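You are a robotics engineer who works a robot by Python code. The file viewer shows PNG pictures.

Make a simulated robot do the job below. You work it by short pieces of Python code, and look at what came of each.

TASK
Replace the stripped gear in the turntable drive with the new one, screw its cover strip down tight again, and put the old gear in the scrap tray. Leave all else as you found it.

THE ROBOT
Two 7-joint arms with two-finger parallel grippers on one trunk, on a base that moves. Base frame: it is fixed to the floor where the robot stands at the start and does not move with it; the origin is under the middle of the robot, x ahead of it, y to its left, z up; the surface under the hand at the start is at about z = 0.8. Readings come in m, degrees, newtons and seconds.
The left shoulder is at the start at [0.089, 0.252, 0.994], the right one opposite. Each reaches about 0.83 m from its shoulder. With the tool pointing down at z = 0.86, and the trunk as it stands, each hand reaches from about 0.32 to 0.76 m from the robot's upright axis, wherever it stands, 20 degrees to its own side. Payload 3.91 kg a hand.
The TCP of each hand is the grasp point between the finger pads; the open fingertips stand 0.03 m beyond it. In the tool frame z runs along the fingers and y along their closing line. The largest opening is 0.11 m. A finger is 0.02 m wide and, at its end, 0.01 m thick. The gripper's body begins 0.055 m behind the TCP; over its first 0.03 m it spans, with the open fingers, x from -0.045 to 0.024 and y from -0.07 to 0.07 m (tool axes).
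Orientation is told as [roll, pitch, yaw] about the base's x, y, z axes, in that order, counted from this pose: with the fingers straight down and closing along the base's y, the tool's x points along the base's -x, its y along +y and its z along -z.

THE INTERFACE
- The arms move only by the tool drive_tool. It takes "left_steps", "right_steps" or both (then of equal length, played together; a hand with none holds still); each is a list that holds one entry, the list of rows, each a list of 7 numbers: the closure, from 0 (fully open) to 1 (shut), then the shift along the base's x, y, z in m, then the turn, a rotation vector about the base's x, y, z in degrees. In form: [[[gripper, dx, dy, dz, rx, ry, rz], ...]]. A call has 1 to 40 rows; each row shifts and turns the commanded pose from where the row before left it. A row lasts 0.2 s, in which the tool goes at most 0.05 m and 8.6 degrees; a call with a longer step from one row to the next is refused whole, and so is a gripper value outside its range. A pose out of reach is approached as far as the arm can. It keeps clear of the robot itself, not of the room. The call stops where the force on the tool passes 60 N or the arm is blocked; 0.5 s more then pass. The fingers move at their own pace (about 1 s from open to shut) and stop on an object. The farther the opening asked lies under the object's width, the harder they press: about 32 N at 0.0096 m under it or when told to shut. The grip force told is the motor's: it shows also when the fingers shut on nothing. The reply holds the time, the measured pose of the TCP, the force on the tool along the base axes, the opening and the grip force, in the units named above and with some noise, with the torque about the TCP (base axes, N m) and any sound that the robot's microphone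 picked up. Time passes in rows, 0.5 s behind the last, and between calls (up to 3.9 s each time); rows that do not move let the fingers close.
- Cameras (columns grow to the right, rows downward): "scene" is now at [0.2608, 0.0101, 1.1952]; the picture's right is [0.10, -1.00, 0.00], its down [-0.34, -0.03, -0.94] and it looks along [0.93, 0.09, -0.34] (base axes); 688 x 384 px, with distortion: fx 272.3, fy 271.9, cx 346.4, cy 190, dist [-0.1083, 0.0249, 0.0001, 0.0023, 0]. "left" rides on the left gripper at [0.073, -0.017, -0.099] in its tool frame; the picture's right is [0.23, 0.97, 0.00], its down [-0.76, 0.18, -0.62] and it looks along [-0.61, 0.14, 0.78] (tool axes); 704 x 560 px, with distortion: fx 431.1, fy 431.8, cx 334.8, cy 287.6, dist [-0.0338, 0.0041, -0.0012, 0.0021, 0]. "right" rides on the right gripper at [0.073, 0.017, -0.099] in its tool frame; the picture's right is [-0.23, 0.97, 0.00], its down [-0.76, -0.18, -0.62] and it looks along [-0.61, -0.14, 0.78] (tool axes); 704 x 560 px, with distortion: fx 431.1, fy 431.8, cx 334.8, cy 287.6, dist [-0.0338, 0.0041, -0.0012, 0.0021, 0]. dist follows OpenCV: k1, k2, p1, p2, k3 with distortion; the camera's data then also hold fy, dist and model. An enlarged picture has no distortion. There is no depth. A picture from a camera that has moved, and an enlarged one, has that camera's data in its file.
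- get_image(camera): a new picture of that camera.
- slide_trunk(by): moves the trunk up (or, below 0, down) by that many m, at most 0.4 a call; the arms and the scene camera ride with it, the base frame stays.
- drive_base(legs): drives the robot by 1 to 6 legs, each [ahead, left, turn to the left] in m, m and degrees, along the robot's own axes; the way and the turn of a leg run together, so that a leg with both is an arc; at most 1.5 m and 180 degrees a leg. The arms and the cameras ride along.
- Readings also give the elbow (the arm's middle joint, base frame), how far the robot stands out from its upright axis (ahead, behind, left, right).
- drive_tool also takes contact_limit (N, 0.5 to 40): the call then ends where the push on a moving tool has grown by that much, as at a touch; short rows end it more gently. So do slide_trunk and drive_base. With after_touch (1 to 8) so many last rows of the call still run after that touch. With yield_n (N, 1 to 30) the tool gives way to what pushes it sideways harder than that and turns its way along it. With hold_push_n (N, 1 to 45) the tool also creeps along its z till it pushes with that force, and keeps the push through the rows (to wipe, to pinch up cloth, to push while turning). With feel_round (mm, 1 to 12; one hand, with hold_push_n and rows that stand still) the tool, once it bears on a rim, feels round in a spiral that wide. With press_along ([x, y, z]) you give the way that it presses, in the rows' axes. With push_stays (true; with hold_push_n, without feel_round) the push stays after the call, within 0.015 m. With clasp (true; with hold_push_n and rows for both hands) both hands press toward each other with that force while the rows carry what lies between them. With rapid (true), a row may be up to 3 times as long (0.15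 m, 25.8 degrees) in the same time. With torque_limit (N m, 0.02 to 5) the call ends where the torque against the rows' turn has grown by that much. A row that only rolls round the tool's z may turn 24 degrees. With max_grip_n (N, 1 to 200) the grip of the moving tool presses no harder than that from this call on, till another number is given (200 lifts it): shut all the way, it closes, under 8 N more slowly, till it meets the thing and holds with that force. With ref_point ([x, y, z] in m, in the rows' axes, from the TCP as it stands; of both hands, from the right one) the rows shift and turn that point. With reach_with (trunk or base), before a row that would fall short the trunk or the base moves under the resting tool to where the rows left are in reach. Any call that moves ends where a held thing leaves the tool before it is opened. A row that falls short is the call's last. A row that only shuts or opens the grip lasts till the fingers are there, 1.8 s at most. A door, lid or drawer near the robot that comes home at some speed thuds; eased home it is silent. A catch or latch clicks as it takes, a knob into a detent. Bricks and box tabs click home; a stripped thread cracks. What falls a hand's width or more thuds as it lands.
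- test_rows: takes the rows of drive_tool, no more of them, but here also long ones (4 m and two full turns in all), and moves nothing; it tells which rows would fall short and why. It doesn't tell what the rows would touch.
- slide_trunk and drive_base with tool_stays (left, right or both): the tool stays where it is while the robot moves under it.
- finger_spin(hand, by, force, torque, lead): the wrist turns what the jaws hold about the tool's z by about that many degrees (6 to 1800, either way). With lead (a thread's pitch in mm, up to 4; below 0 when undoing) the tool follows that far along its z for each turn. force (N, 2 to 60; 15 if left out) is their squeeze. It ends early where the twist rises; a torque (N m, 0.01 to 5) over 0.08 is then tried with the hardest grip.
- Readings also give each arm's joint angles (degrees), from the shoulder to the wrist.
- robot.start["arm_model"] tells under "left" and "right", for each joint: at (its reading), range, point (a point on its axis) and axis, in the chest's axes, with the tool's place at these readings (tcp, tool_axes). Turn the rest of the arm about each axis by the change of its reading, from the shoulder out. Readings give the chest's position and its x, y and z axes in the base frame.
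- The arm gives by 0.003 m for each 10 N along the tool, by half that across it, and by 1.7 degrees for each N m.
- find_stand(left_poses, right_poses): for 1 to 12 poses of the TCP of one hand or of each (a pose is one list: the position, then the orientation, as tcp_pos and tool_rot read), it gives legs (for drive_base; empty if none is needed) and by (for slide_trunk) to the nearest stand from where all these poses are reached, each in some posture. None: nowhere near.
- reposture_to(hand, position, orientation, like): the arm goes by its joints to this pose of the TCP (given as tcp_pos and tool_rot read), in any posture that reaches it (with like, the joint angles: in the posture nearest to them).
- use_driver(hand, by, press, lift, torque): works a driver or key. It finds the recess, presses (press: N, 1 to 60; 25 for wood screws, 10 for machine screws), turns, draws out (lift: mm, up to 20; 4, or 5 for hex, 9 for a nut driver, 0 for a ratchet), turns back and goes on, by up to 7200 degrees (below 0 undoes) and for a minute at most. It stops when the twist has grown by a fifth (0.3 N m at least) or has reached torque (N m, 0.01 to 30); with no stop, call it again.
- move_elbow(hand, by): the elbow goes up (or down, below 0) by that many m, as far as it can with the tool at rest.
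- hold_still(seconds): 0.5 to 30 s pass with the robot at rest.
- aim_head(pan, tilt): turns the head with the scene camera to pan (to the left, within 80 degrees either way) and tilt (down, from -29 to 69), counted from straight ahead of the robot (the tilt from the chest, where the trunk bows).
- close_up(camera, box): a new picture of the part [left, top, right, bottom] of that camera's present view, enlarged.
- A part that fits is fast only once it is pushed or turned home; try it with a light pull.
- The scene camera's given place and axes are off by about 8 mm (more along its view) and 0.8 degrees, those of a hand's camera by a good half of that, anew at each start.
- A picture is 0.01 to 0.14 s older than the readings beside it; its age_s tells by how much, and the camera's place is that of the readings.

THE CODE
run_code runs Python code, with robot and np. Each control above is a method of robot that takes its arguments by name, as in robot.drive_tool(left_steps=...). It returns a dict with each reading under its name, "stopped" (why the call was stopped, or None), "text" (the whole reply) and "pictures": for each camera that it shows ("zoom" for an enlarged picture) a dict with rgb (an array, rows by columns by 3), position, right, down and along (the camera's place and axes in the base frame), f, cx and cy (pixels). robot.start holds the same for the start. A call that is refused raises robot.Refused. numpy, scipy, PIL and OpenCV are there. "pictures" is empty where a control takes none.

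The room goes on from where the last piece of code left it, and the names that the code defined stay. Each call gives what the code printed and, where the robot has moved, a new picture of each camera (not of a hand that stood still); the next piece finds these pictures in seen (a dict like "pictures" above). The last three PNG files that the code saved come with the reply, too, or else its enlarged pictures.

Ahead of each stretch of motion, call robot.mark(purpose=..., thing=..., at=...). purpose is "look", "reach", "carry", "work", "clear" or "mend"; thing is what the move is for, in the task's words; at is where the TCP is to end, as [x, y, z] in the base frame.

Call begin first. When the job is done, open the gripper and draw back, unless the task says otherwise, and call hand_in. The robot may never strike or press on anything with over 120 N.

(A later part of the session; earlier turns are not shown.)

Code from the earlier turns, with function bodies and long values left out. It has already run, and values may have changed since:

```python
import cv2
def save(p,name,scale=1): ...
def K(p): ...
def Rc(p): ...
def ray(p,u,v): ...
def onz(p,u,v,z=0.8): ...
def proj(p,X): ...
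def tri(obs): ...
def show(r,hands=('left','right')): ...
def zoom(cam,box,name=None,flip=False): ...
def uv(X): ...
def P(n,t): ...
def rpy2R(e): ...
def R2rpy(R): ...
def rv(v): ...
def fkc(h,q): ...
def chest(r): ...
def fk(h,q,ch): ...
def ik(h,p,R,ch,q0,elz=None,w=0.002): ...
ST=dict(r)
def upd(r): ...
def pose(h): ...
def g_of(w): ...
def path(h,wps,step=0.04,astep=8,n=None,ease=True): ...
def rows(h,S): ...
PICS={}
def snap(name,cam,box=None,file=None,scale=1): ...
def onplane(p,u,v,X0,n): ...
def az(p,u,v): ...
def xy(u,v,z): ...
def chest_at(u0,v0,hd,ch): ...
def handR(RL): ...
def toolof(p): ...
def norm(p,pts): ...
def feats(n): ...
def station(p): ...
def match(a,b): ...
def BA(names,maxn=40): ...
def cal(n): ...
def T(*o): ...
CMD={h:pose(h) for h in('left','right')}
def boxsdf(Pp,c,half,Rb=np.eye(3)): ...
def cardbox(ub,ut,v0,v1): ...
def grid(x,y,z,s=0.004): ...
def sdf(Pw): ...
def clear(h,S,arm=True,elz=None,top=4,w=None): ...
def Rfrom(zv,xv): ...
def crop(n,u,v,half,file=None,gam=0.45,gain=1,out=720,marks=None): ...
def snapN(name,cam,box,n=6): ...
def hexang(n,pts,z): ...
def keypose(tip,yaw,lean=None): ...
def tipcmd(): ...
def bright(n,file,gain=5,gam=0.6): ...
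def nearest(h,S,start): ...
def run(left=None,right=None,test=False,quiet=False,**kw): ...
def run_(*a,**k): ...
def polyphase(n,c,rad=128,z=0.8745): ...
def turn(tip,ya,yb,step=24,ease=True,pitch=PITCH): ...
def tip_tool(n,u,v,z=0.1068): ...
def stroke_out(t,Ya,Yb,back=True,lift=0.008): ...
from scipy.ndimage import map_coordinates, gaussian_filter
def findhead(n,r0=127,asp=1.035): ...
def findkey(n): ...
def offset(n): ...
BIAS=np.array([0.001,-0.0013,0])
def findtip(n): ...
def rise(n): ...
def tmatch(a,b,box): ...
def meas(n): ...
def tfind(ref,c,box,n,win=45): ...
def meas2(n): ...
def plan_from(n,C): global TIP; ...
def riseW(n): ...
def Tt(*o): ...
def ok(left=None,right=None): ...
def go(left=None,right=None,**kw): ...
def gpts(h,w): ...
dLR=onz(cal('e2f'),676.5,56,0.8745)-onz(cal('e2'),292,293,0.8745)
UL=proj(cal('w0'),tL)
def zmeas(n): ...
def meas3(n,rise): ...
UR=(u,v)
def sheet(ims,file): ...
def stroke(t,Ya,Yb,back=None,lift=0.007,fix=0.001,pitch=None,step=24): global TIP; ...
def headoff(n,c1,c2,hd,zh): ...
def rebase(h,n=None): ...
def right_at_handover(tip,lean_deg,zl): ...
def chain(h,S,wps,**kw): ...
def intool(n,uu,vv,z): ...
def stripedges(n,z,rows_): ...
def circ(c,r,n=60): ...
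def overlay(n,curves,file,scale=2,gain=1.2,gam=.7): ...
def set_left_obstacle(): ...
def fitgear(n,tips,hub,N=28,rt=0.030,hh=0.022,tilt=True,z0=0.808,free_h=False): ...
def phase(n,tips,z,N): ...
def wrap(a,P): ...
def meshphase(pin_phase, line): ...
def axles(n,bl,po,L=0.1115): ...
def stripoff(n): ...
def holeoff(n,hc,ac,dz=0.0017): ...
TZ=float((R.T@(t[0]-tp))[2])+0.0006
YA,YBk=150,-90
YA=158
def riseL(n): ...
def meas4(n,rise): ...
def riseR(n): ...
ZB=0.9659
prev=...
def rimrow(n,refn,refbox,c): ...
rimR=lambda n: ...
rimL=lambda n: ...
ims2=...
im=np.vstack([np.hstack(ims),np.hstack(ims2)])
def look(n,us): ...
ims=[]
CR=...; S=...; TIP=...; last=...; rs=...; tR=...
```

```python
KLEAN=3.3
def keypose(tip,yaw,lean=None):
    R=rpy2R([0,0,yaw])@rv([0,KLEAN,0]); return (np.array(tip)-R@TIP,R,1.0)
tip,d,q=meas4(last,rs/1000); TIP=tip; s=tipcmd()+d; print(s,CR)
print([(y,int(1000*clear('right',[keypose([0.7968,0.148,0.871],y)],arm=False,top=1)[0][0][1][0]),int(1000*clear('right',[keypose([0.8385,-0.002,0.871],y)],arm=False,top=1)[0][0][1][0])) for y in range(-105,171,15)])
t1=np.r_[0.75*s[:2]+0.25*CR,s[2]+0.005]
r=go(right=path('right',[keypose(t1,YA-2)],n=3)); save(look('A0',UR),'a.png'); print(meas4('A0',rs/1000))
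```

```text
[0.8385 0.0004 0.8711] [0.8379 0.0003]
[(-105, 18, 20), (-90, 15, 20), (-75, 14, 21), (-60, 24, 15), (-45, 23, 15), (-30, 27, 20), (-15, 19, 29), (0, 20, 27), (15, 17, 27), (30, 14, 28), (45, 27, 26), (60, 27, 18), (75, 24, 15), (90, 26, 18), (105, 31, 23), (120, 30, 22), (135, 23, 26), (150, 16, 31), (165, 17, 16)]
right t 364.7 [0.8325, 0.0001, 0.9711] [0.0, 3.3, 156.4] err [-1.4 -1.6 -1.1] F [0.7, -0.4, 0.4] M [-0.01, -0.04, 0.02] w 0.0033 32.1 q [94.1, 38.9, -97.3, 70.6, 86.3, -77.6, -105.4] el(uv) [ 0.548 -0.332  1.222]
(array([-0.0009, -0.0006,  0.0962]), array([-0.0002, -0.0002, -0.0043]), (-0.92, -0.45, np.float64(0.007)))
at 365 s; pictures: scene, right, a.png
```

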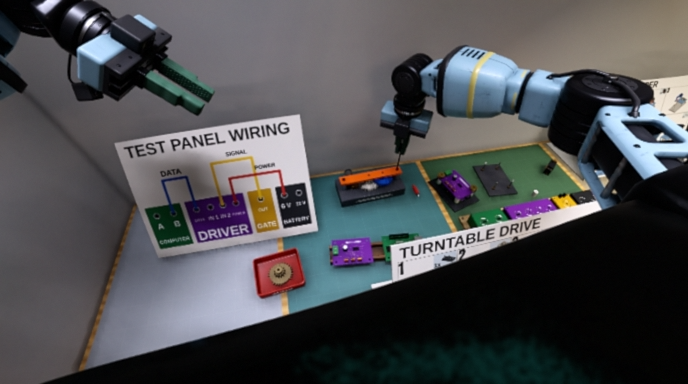

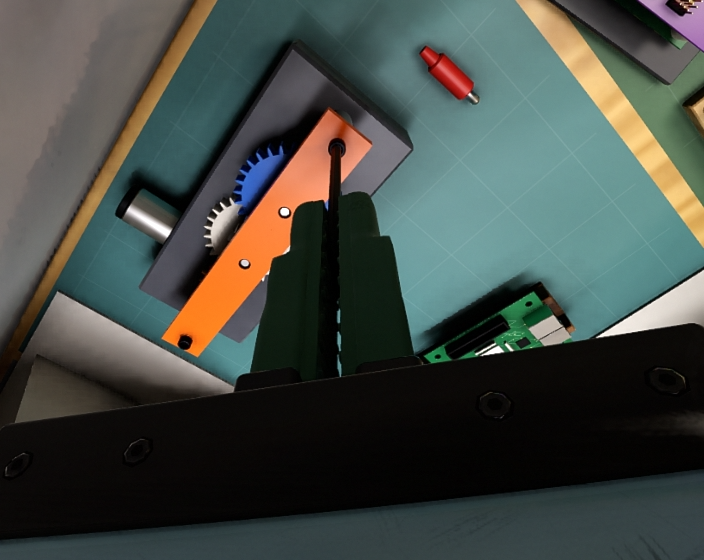

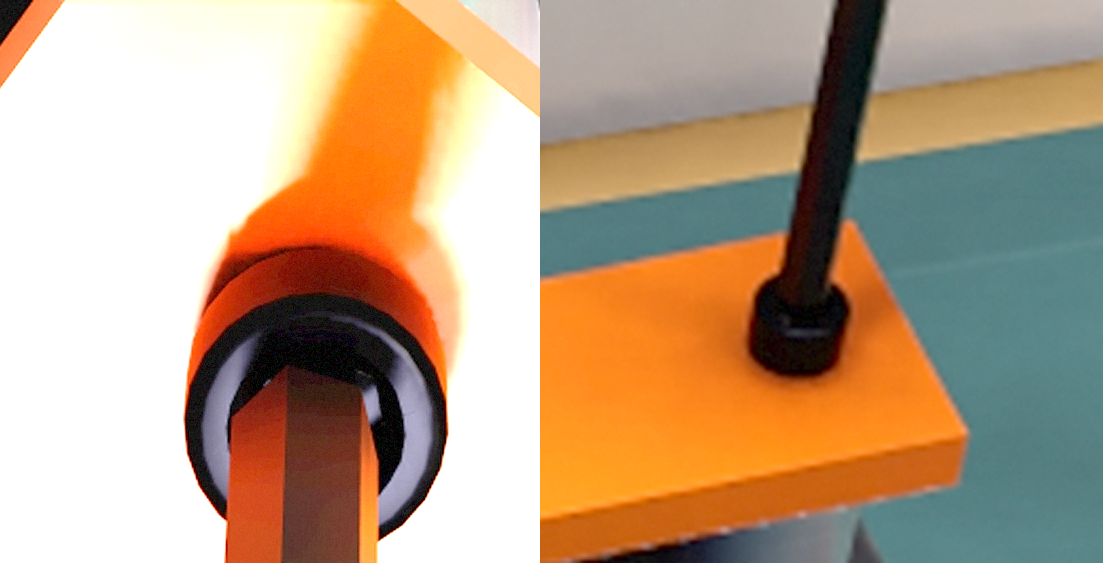

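```python
t1=tipcmd()+[-0.0003,-0.0001,0]
r=go(right=[keypose(t1-[0,0,z],YA-2) for z in [0.001,0.002,0.003,0.004,0.005,0.006,0.007,0.008,0.009]],contact_limit=4); print(tipcmd()-t1); ims=[look('A1',UR)]; print(zmeas('A1'))
if zmeas('A1')<0.9682:
    rebase_z=zmeas('A1')-CMD['right'][0][2]; CMD['right']=(CMD['right'][0]+[0,0,rebase_z],CMD['right'][1])
    tR=tipcmd()+[0,0,-0.0025]
    S=[keypose(tR+[0,0,0.001],YA-2),keypose(tR,YA-2)]+turn(tR,YA-2,YBk,step=7)
    r=go(right=S,torque_limit=0.2); ims.append(look('A2',UR)); print(rimR('A2'),zmeas('A2'))
sheet(ims,'a.png')
```

```text
right t 366.8 [0.8326, 0.0008, 0.967] [0.1, 3.3, 156.4] err [-1.  -0.8 -0. ] F [0.4, -0.4, -0.2] M [-0.05, 0.0, -0.02] w 0.0033 33.0 q [93.7, 38.8, -97.3, 70.5, 86.1, -77.2, -105.3] el(uv) [ 0.552 -0.335  1.218]
  >> stopped in row 8 (right hand): the force on the tool changed by as much as was asked; the commanded pose now lies on the row's line, as far along as the tool got
[ 0.     -0.     -0.0052]
0.966942839265662
right t 375.1 [0.8387, -0.0064, 0.9669] [0.1, 3.4, -90.2] err [ 0.1 -2.1  3. ] F [1.7, 0.4, 3.5] M [0.04, -0.21, 0.03] w 0.0033 32.0 q [91.1, 39.5, -93.1, 66.3, 89.9, -77.4, 135.2] el(uv) [ 0.544 -0.334  1.212]
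-0.0011453925704406386 0.9662513228819345
at 375 s; pictures: scene, right, a.png
```

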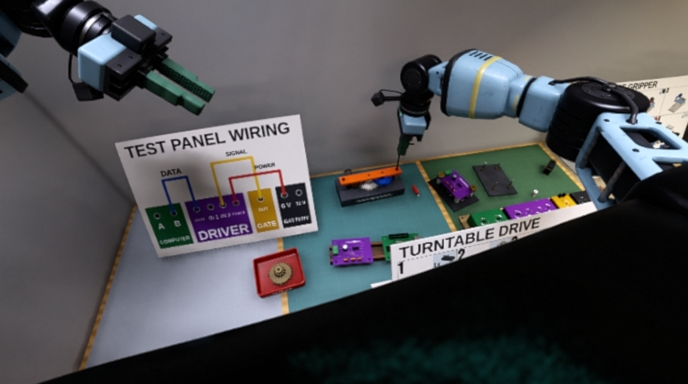

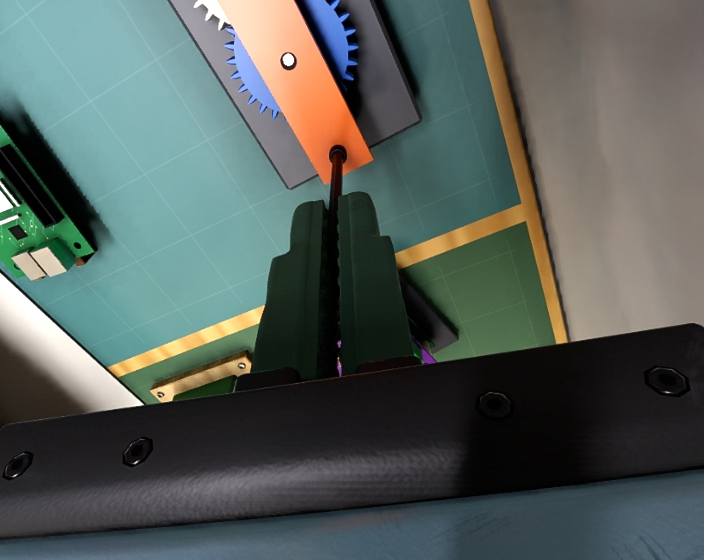

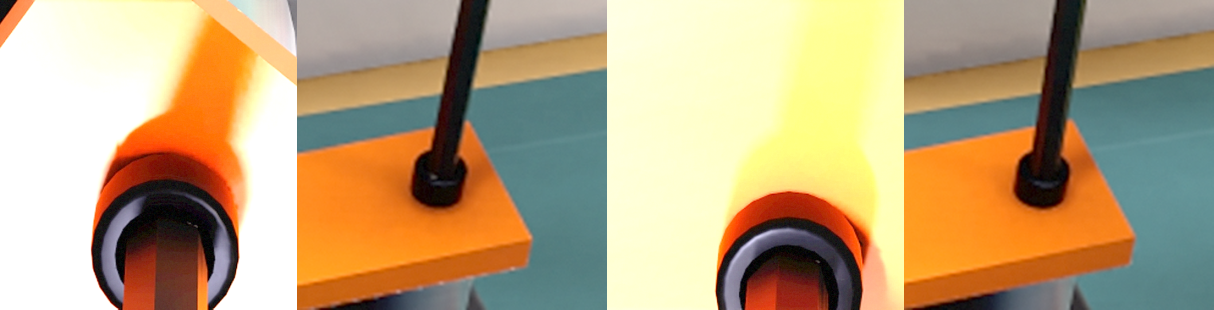

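```python
def look(n,us):
    uu,vv=us
    snapN(n,'right',[316,132,356,164],2); snapN(n+'s','scene',[uu-18,vv-10,uu+18,vv+10],2)
    a=(np.clip(PICS[n]['avg']*4/255,0,1)**.6*255).astype(np.uint8); b=(np.clip(PICS[n+'s']['avg']*1.5/255,0,1)**.6*255).astype(np.uint8)
    b=cv2.resize(b[90:320,240:470],(563,563),interpolation=cv2.INTER_CUBIC); return np.hstack([a[:,80:620],b])
tR=tipcmd()+[0,0,0.002]
S=[keypose(tR+[0,0,0.001],YBk+2),keypose(tR+[0,0,0.005],YBk+6),keypose(tR+[0,0,0.008],YBk+8)]
TIP=TIP-[0.001,0,0]
S+=turn(tR+[0,0,0.008],YBk+8,YA,pitch=0)+[keypose(tR+[0,0,0.007],YA)]
r=go(right=S,rapid=True); save(look('A3',UR),'a.png')
def meas5(n,rise):
    (cx,cy,rr),q=findhead(n,r0=130); (kx,ky),q2=findtip(n); h=zmeas(n)-ZB-rise; tp,R=toolof(PICS[n])
    tip=tip_tool(n,kx,ky,TZ); tw=tp+R@tip; X=onz(cal(n),cx,cy,tw[2]+0.0025-h); d=X-tw; d[2]=-h
    return tip+BIAS,d,(round(float(q),2),round(float(q2),2))
print(meas5('A3',0.0003),rimR('A3'))
snapN('A3w','scene',[365,125,437,180],2); bright('A3w','b.png',1.5)
```

```text
right t 378.3 [0.833, 0.0012, 0.9734] [0.0, 3.4, 158.3] err [-1.5  0.1  0.4] F [-0.4, -0.1, 0.2] M [-0.01, 0.0, 0.01] w 0.0033 31.7 q [93.5, 39.2, -95.6, 71.1, 85.3, -78.6, -107.1] el(uv) [ 0.55  -0.337  1.216]
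(array([-0.0032, -0.0006,  0.0962]), array([ 0.0025, -0.0012, -0.0074]), (-0.96, -0.42)) 0.2856736997362516
at 378 s; pictures: scene, right, a.png, b.png
```

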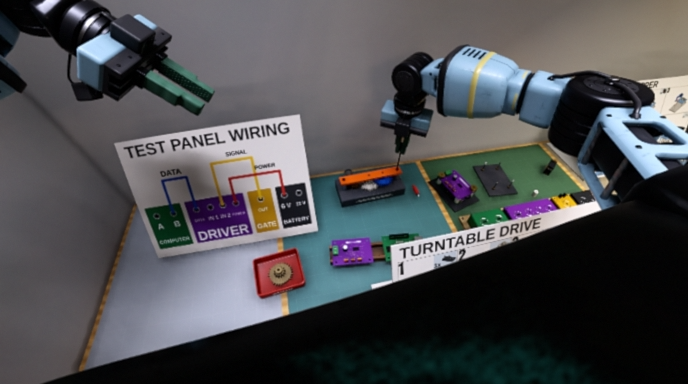

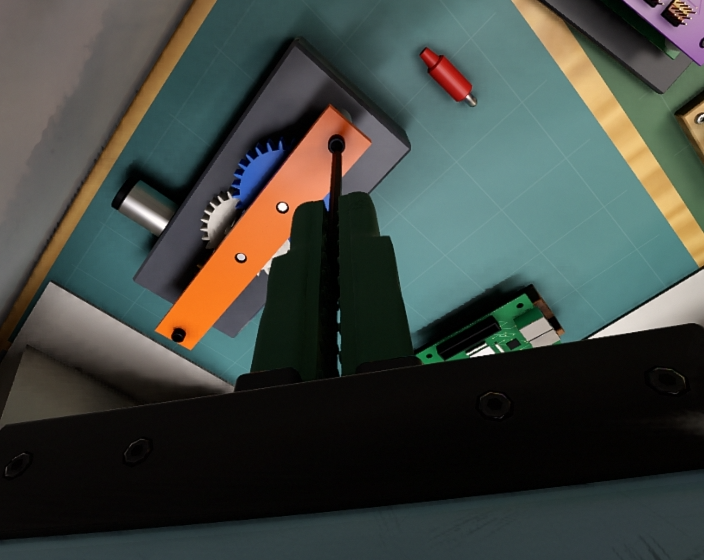

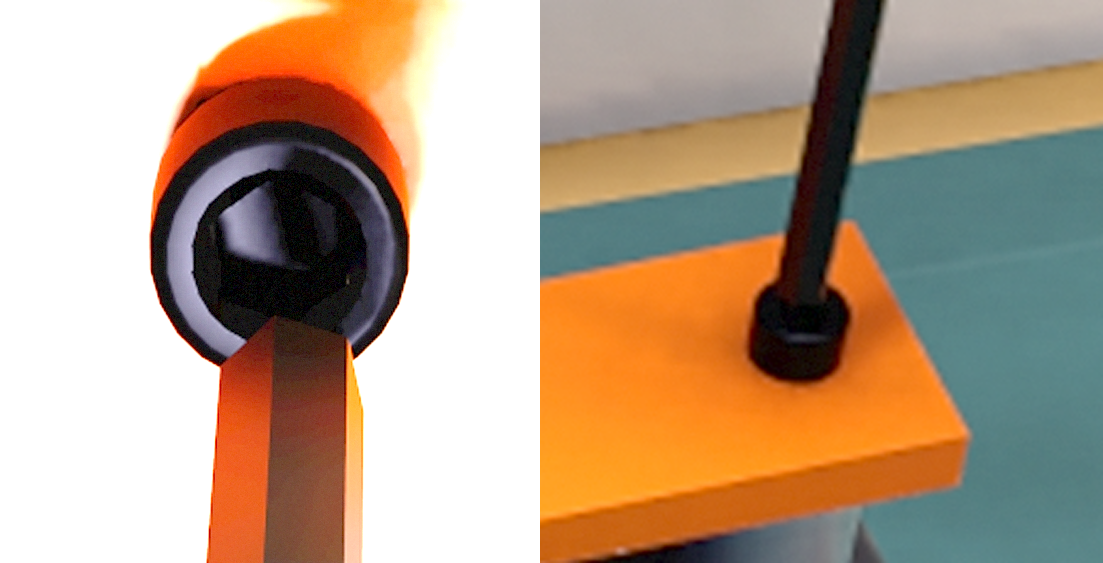

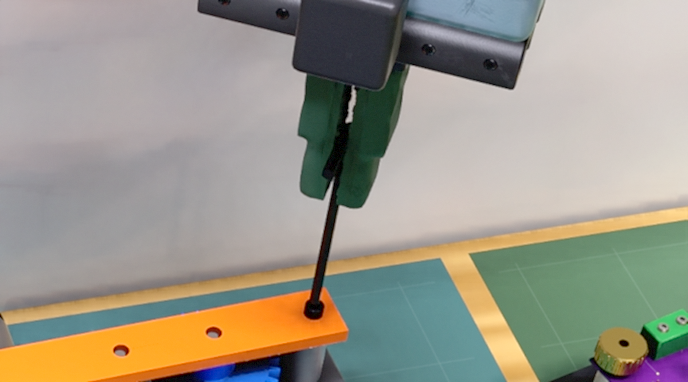

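```python
tip,d,q=meas5('A3',0.0003); TIP=tip; s=tipcmd()+d; KLEAN=5.2
t1=s+[0,0,0.0048]
r=go(right=path('right',[keypose(t1,YA-2)],n=3)); ims=[look('A4',UR)]; tip,d,q=meas5('A4',0.0003); print(tip,d,q)
assert np.linalg.norm(d[:2])<0.002
t1=tipcmd()+np.r_[d[:2]*0.8,0]
r=go(right=[keypose(t1-[0,0,z],YA-2) for z in [0.0003,0.001,0.002,0.003,0.004,0.005,0.006,0.007,0.008,0.009]],contact_limit=4); print(tipcmd()-t1); ims.append(look('A5',UR)); print(zmeas('A5'))
def fixed(Tn,fix,n=6): return [(p-np.r_[R[:2,0],0]*fix*min(1,(i+1)/n),R,g) for i,(p,R,g) in enumerate(Tn)]
if zmeas('A5')<0.9678:
    CMD['right']=(np.r_[CMD['right'][0][:2],zmeas('A5')],CMD['right'][1]); tR=tipcmd()+[0,0,-0.0025]
    S=[keypose(tR+[0,0,0.001],YA-2),keypose(tR,YA-2)]+fixed(turn(tR,YA-2,-50,step=6),0.0012,15)
    r=go(right=S,torque_limit=0.2); ims.append(look('A6',UR)); print(rimR('A6'),zmeas('A6'))
sheet(ims,'a.png')
```

```text
right t 379.3 [0.8315, 0.0015, 0.9712] [0.0, 5.0, 156.5] err [-2.6  0.3  0.9] F [0.0, 0.3, 1.5] M [-0.02, -0.01, -0.03] w 0.0033 31.8 q [93.4, 39.5, -95.9, 72.5, 83.5, -77.8, -103.8] el(uv) [ 0.548 -0.335  1.22 ]
[-0.0032 -0.0007  0.0962] [-0.     -0.0001 -0.0049] (-0.96, -0.45)
right t 381.7 [0.8332, 0.0005, 0.9652] [-0.2, 5.0, 156.2] err [-0.8 -0.6  0. ] F [0.0, -0.5, -0.5] M [0.1, 0.0, 0.04] w 0.0033 32.3 q [92.8, 39.5, -95.8, 72.3, 83.2, -77.4, -103.5] el(uv) [ 0.549 -0.333  1.216]
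  >> stopped in row 10 (right hand): the force on the tool changed by as much as was asked; the commanded pose now lies on the row's line, as far along as the tool got
[ 0.     -0.     -0.0051]
0.9658788946729213
right t 389.4 [0.8455, -0.0031, 0.9656] [-0.1, 5.3, -18.8] err [-0.4 -0.9  2.6] F [-2.3, 0.3, -0.1] M [0.01, 0.12, 0.04] w 0.0034 31.6 q [89.3, 34.4, -88.8, 56.2, 90.1, -84.5, 58.6] el(uv) [ 0.559 -0.309  1.201]
  >> stopped in row 33 (right hand): the torque grew by the amount asked; the commanded pose is now the measured one
-0.01893658459358325 0.9656477010290225
at 389 s; pictures: scene, right, a.png
```

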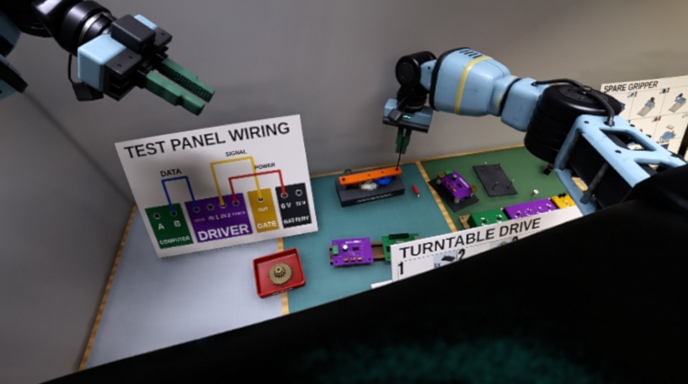

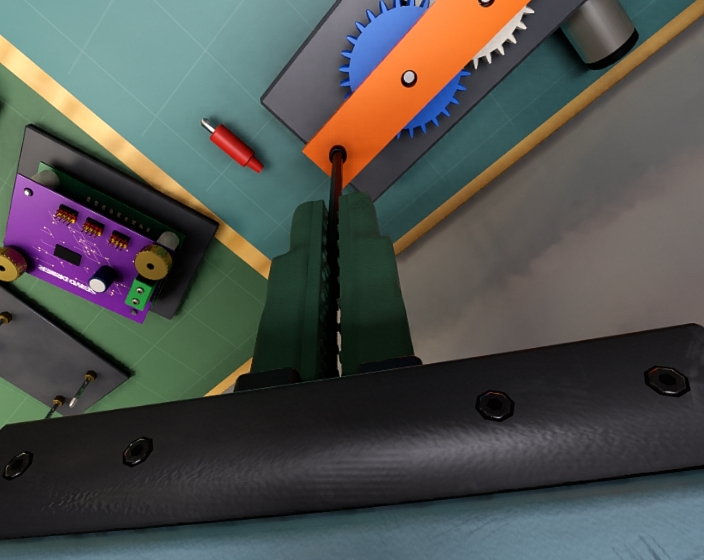

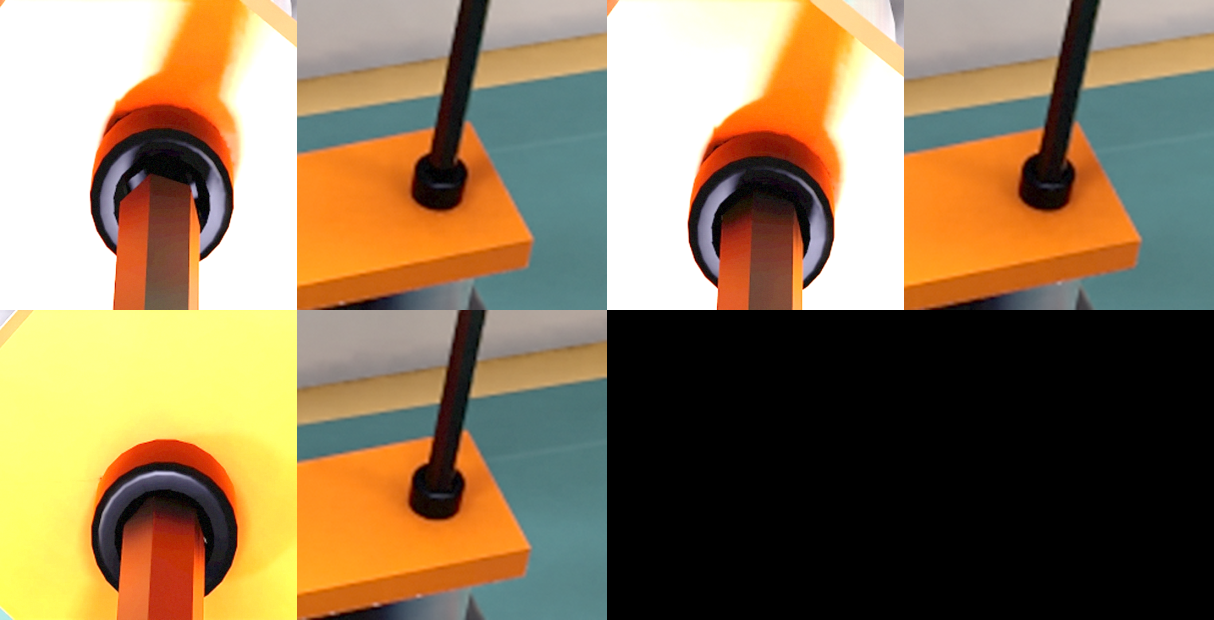

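```python
def pph(n):
    (cx,cy,rr),q=findhead(n,r0=133); o=polyphase(n,(cx,cy),rr)[1][24]; return float(o[0]),float(o[1])
print(pph('A6'))
CMD['right']=pose('right'); yaw=ST['right_tool_rot'][2]; tR=tipcmd(); CMD['right']=keypose(tR,yaw)[:2]; tR=tR+[0,0,-0.002]
S=[keypose(tR,yaw-a) for a in(0,1.5,3,4.5,6,6,6)]
r=go(right=S,torque_limit=0.4); save(look('A7',UR),'a.png'); print(pph('A7'))
```

```text
(13.9, 6.1)
right t 391.7 [0.8451, -0.0032, 0.9656] [-0.3, 5.1, -24.5] err [-0.   0.6  2. ] F [-2.4, -1.8, 3.7] M [-0.09, 0.04, 0.21] w 0.0034 32.2 q [89.0, 34.6, -88.4, 56.5, 89.7, -84.3, 64.4] el(uv) [ 0.559 -0.312  1.201]
  mean F [-3.13, -1.89, 3.55]
(14.2, 2.2)
at 392 s; pictures: scene, right, a.png
```

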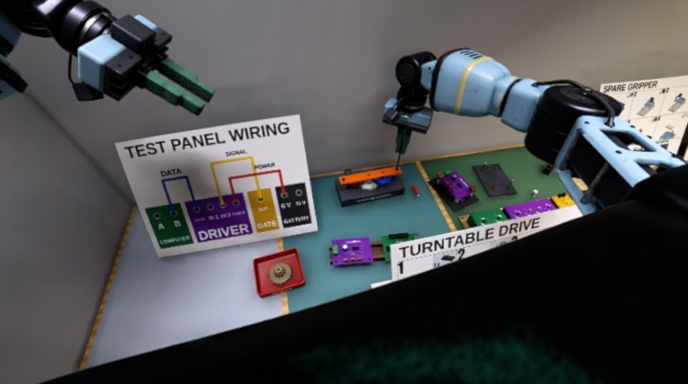

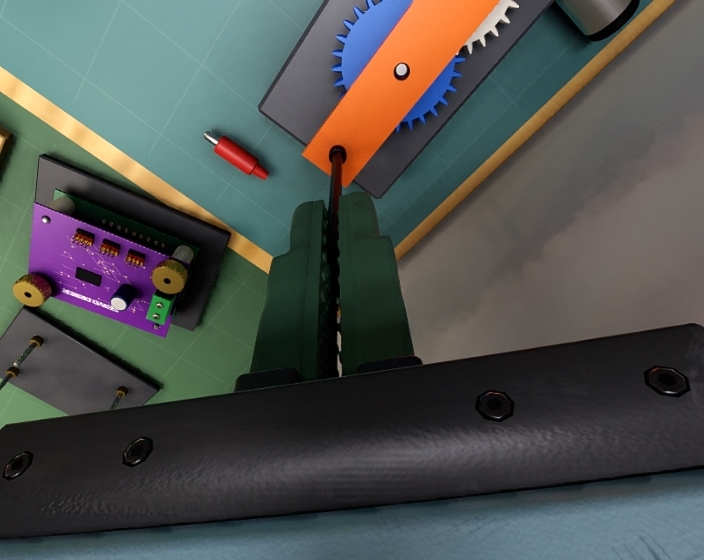

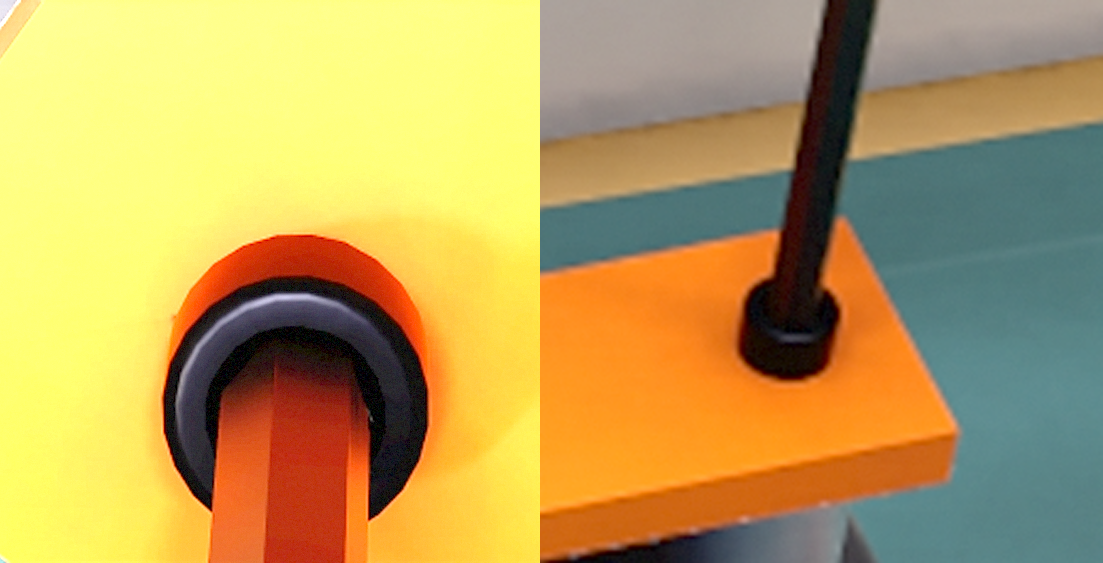

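```python
tR=tR+[-0.0004,-0.0003,0]
S=[keypose(tR,yaw-a) for a in(7.5,9,10.5,12,13.5,13.5,13.5)]
r=go(right=S,torque_limit=0.18); save(look('A8',UR),'a.png'); print(pph('A8'))
```

```text
right t 393.2 [0.8425, -0.0039, 0.965] [-0.1, 5.0, -32.1] err [-2.   0.8  1.4] F [-1.3, -1.9, 3.4] M [-0.07, 0.05, 0.3] w 0.0035 32.3 q [88.7, 35.5, -87.7, 57.9, 89.5, -83.6, 72.4] el(uv) [ 0.555 -0.313  1.202]
  mean F [-0.11, -0.63, 3.41]
(13.9, -4.7)
at 393 s; pictures: scene, right, a.png
```

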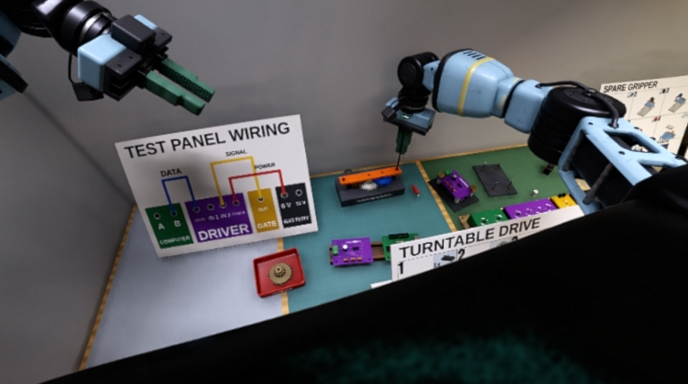

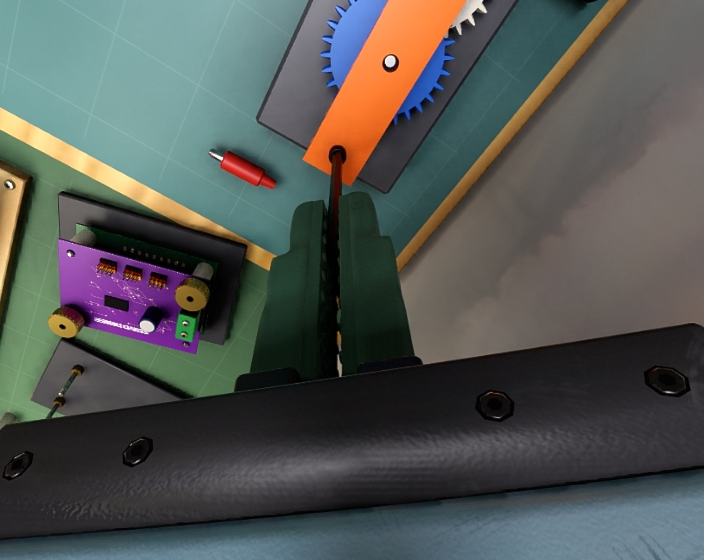

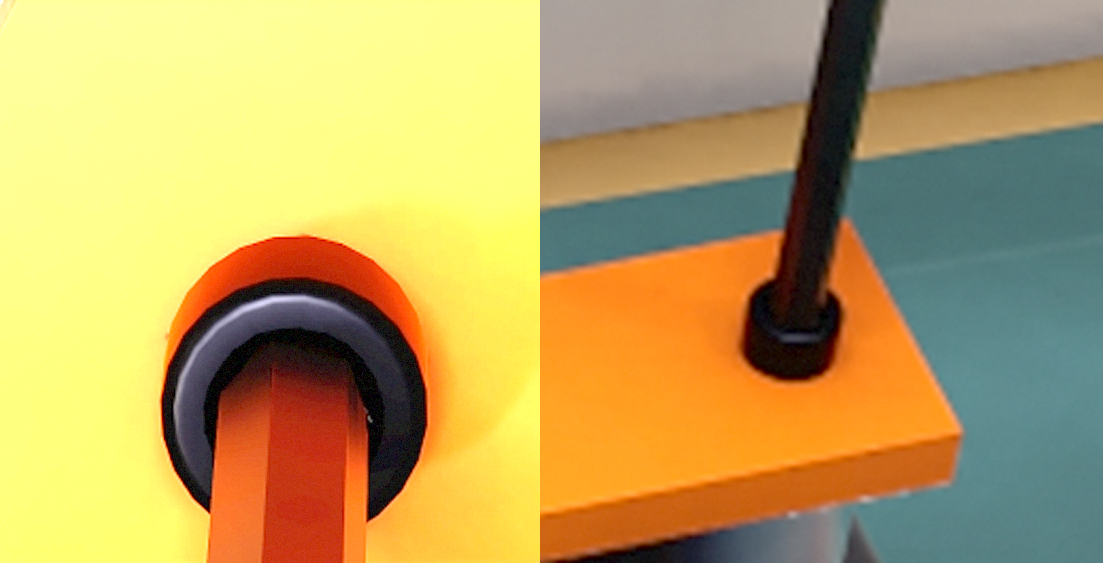

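```python
S=[keypose(tR,yaw-a) for a in(15.5,17.5,19.5,21.5,23.5,25.5,27,27,27)]
r=go(right=S,torque_limit=0.2); save(look('A9',UR),'a.png'); print(pph('A9'))
```

```text
right t 395.9 [0.8432, -0.0062, 0.9666] [-0.4, 4.9, -45.3] err [-0.5 -0.4  3. ] F [-2.6, -1.1, 4.5] M [-0.11, 0.08, 0.38] w 0.0036 31.4 q [88.1, 36.3, -86.7, 59.0, 89.0, -83.2, 85.8] el(uv) [ 0.552 -0.321  1.196]
  mean F [-2.41, -0.57, 3.9]
(13.7, -1.7)
at 396 s; pictures: scene, right, a.png
```

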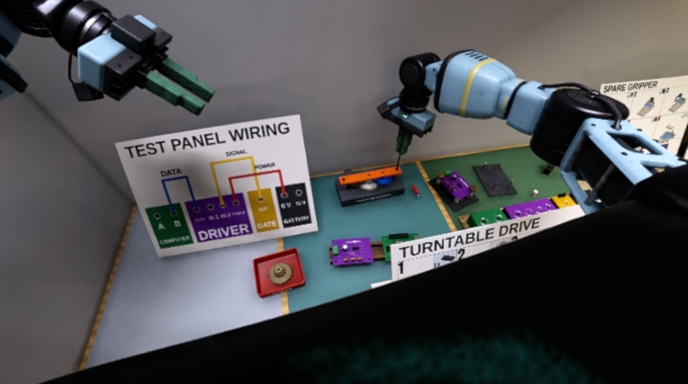

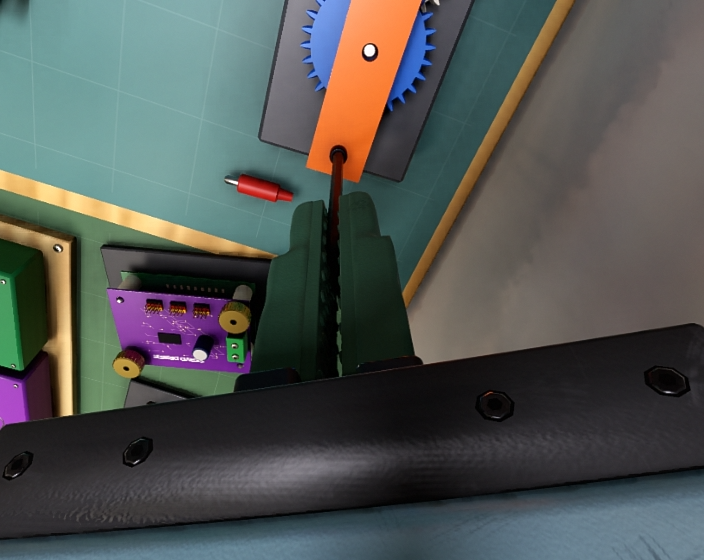

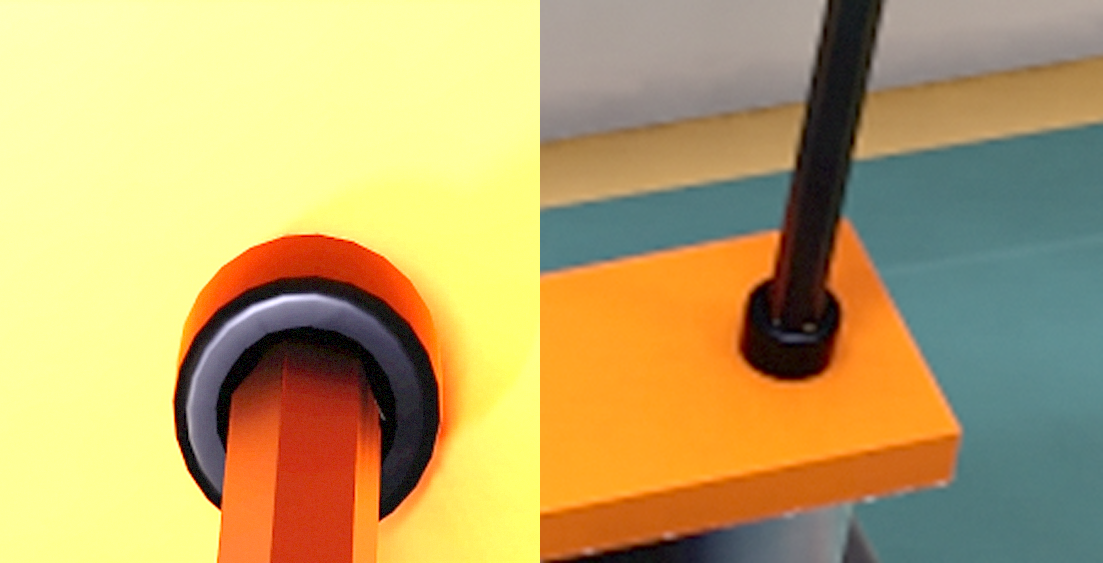

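```python
y0=yaw-27; CMD['right']=(CMD['right'][0]+[-0.0005,0,0.001],CMD['right'][1]); tR=tipcmd()+[0,0,0.001]
tL=np.r_[tR[:2]+dLR[:2],tR[2]+0.0005+0.0085]
robot.mark(purpose="carry",thing="hex key",at=keypose(tL,YA)[0].tolist())
S=[keypose(tR,y0+5),keypose(tR+[0,0,0.001],y0+10),keypose(tR+[0,0,0.005],y0+10),keypose(tR+[0,0,0.011],y0+12)]
a=tR+[0,0,0.015]; b=tL+[0,0,0.006]; fs=np.linspace(0,1,13)[1:]
S+=[keypose(a+(b-a)*(3*f*f-2*f**3),y0+12+(YA-6-y0-12)*f) for f in fs]+[keypose(tL+[0,0,0.002],YA),keypose(tL,YA)]
cl=clear('right',S,arm=False); print(len(S),cl); assert cl[0][0][1][0]>0.005
r=go(right=S,rapid=True); save(look('B0',UL),'a.png'); print(meas5('B0',0.0005),rimL('B0'))
```

```text
18 ([(('rail', 'wall'), (0.013, 0)), (('rail', 'W'), (0.0163, 15)), (('wrist', 'wall'), (0.0214, 5)), (('motor', 'wall'), (0.0303, 5))], None)
right t 399.8 [0.792, 0.1486, 0.972] [0.1, 5.0, 158.0] err [ 0.7  0.3 -2.6] F [-0.5, 0.3, -0.2] M [-0.03, -0.01, 0.02] w 0.0035 31.6 q [93.1, 21.1, -95.3, 66.7, 82.4, -80.6, -92.7] el(uv) [ 0.582 -0.238  1.212]
(array([-0.0034, -0.0005,  0.0962]), array([-0.0011,  0.0029, -0.0062]), (-0.54, -0.4)) -0.09644073608629297
at 400 s; pictures: scene, right, a.png
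```

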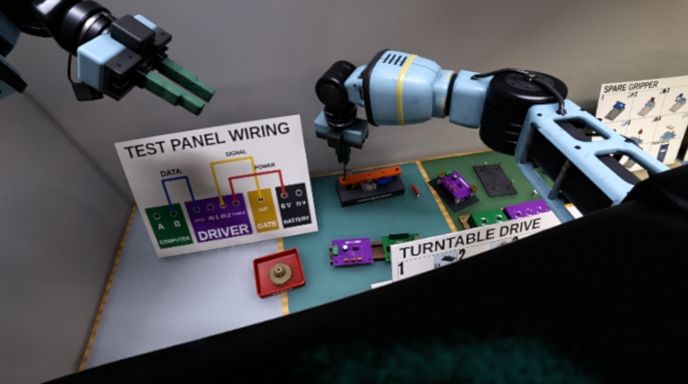

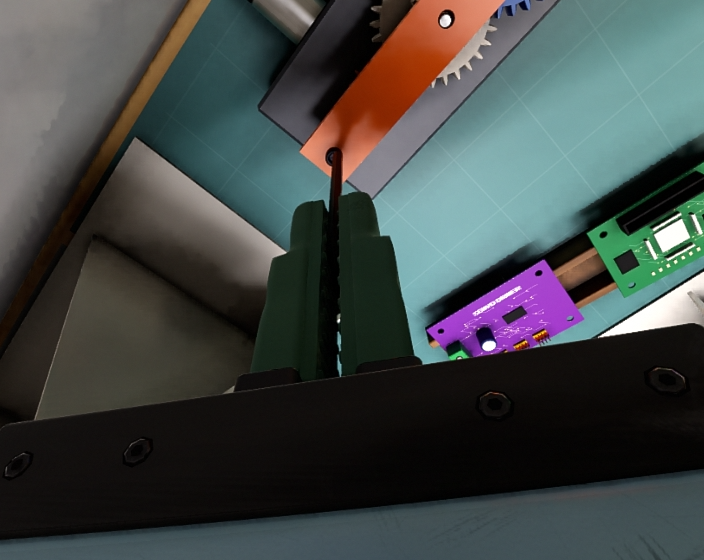

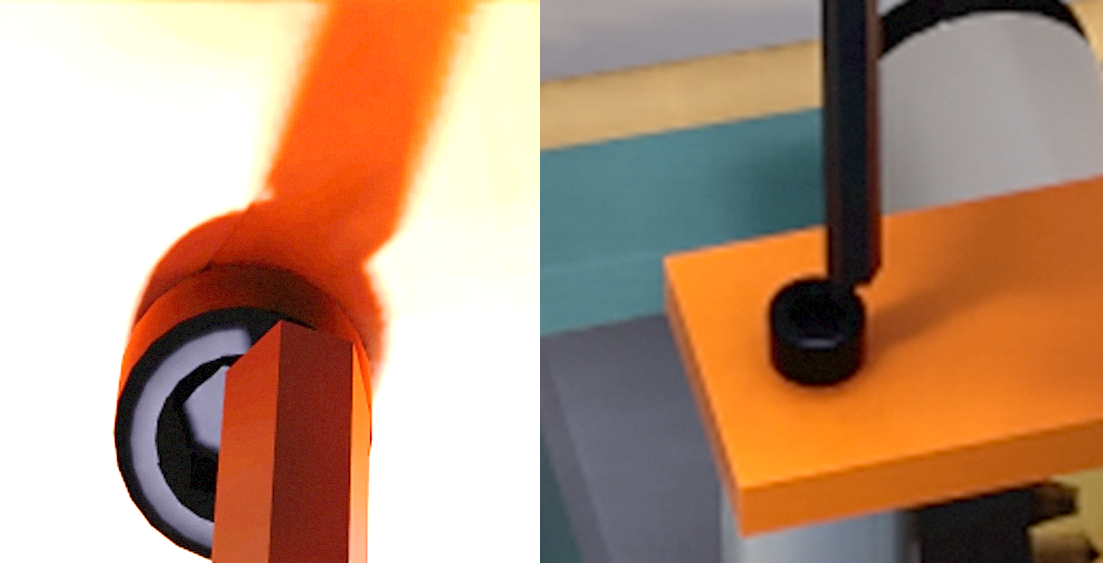

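```python
tip,d,q=meas5('B0',0.0005); TIP=tip; t1=tipcmd()+d+[0,0,0.005]
robot.mark(purpose="work",thing="left screw of the cover strip",at=keypose(t1-[0,0,0.0055],0)[0].tolist())
r=go(right=path('right',[keypose(t1,YA-2)],n=3)); ims=[look('B1',UL)]; tip,d,q=meas5('B1',0.0005); print(tip,d,q)
assert np.linalg.norm(d[:2])<0.002
t1=tipcmd()+np.r_[d[:2]*0.8,0]
r=go(right=[keypose(t1-[0,0,z],YA-2) for z in [0.0003,0.001,0.002,0.003,0.004,0.005,0.006,0.007,0.008,0.009]],contact_limit=4); print(tipcmd()-t1); ims.append(look('B2',UL)); print(zmeas('B2'))
if zmeas('B2')<0.9682:
    CMD['right']=(np.r_[CMD['right'][0][:2],zmeas('B2')],CMD['right'][1]); tL=tipcmd()+[0,0,-0.0022]
    S=[keypose(tL+[0,0,0.001],YA-2),keypose(tL,YA-2)]+fixed(turn(tL,YA-2,-98,step=7),0.0008,15)
    r=go(right=S,torque_limit=0.3); ims.append(look('B3',UL)); print(rimL('B3'),zmeas('B3'))
sheet(ims,'a.png')
```

```text
right t 400.7 [0.7908, 0.152, 0.9732] [0.2, 5.1, 155.6] err [ 0.5  0.7 -0.2] F [-0.1, 0.5, -0.5] M [0.04, 0.01, -0.02] w 0.0035 32.2 q [93.0, 20.6, -95.2, 66.3, 82.3, -80.8, -90.2] el(uv) [ 0.583 -0.231  1.212]
[-0.0034 -0.0005  0.0962] [ 0.0001  0.0003 -0.0064] (-0.91, -0.45)
right t 403.2 [0.7907, 0.1513, 0.9662] [0.1, 5.2, 155.6] err [ 0.3 -0.3  0. ] F [0.6, -0.5, 1.2] M [-0.04, 0.0, -0.02] w 0.0035 31.8 q [92.3, 20.4, -95.2, 65.9, 81.8, -80.3, -90.3] el(uv) [ 0.584 -0.229  1.211]
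  >> stopped in row 10 (right hand): the force on the tool changed by as much as was asked; the commanded pose now lies on the row's line, as far along as the tool got
[ 0.      0.     -0.0072]
0.9663994973818817
right t 411.4 [0.7968, 0.1419, 0.9654] [0.0, 5.2, -98.0] err [ 1.7 -1.7  1.8] F [-0.1, -0.3, 3.8] M [-0.04, 0.05, 0.0] w 0.0035 32.4 q [86.6, 23.9, -84.8, 65.3, 81.5, -80.5, 157.4] el(uv) [ 0.572 -0.25   1.186]
-0.7822598757420905 0.9653529022805754
at 411 s; pictures: scene, right, a.png
```

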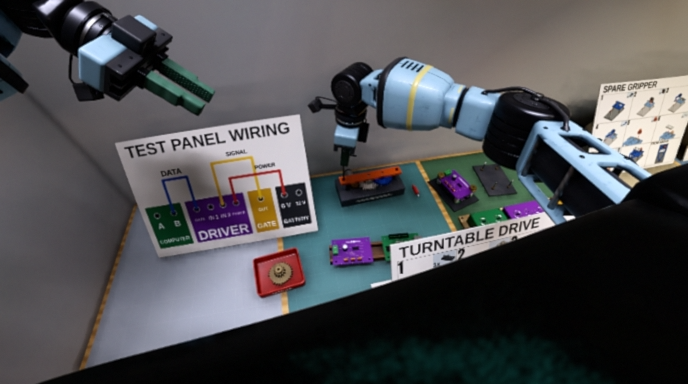

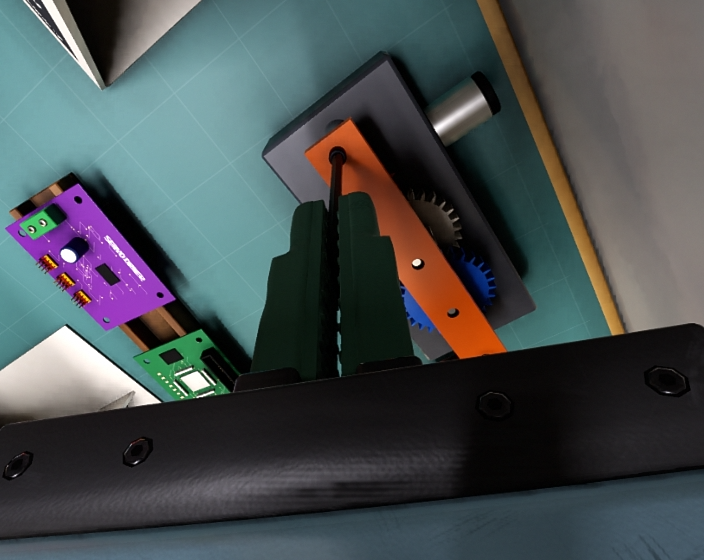

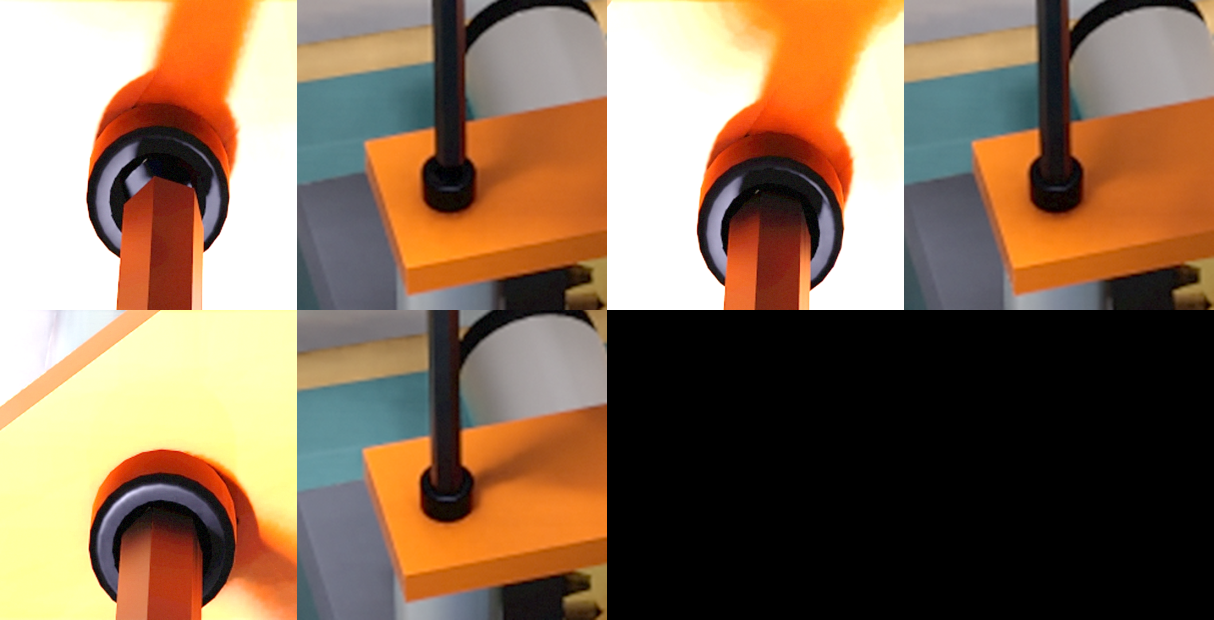

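```python
tL=tL+[0,0,0.0017]
S=[keypose(tL+[0,0,0.001],-96),keypose(tL+[0,0,0.005],-92),keypose(tL+[0,0,0.008],-90)]+turn(tL+[0,0,0.008],-90,149,pitch=0)+[keypose(tL+[0,0,0.006],149)]
r=go(right=S,rapid=True); ims=[look('B4',UL)]; tip,d,q=meas5('B4',0.0001); print(tip,d,q); TIP=tip
assert np.linalg.norm(d[:2])<0.0025 and q[0]<-0.6 and q[1]<-0.35
t1=tipcmd()+np.r_[d[:2]*0.85,0]
r=go(right=[keypose(t1-[0,0,z],149) for z in [0.0003,0.001,0.002,0.003,0.004,0.005,0.006,0.007,0.008,0.009,0.010]],contact_limit=4); print(tipcmd()-t1); ims.append(look('B5',UL)); print(zmeas('B5'))
if zmeas('B5')<0.9675:
    CMD['right']=(np.r_[CMD['right'][0][:2],zmeas('B5')],CMD['right'][1]); tL=tipcmd()+[0,0,-0.0022]
    S=[keypose(tL+[0,0,0.001],149),keypose(tL,149)]+fixed(turn(tL,149,-62,step=5.8),0.0006,15)
    r=go(right=S,torque_limit=0.3); ims.append(look('B6',UL)); print(rimL('B6'),zmeas('B6'),pph('B6'))
sheet(ims,'a.png')
```

```text
right t 414.8 [0.7921, 0.1509, 0.9718] [-0.2, 5.1, 148.8] err [ 1.4 -1.3 -0.1] F [0.0, -0.1, 0.8] M [-0.01, 0.02, 0.02] w 0.0035 31.9 q [92.0, 20.3, -93.8, 65.9, 81.1, -81.7, -83.6] el(uv) [ 0.58  -0.231  1.209]
[-0.0038 -0.0005  0.0962] [ 0.0003 -0.0001 -0.0061] (-0.9, -0.44)
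right t 417.6 [0.7913, 0.1516, 0.9648] [-0.1, 5.2, 148.8] err [ 0.4 -0.5  0. ] F [0.1, 0.7, 0.3] M [-0.01, -0.04, 0.01] w 0.0035 31.8 q [91.4, 20.1, -93.9, 65.4, 80.6, -81.3, -83.7] el(uv) [ 0.582 -0.231  1.204]
  >> stopped in row 11 (right hand): the force on the tool changed by as much as was asked; the commanded pose now lies on the row's line, as far along as the tool got
[ 0.      0.     -0.0071]
0.9650594028553425
right t 425.7 [0.8019, 0.1459, 0.9653] [-0.4, 4.9, -17.3] err [ 1.1 -3.   2.8] F [0.7, -0.7, 0.0] M [0.02, 0.03, 0.11] w 0.0035 31.6 q [86.9, 17.4, -83.0, 53.1, 83.1, -87.3, 70.7] el(uv) [ 0.58  -0.214  1.184]
  >> stopped in row 33 (right hand): the torque grew by the amount asked; the commanded pose is now the measured one
-0.9501928297174767 0.9654662336719293 (14.3, -6.4)
at 426 s; pictures: scene, right, a.png
```

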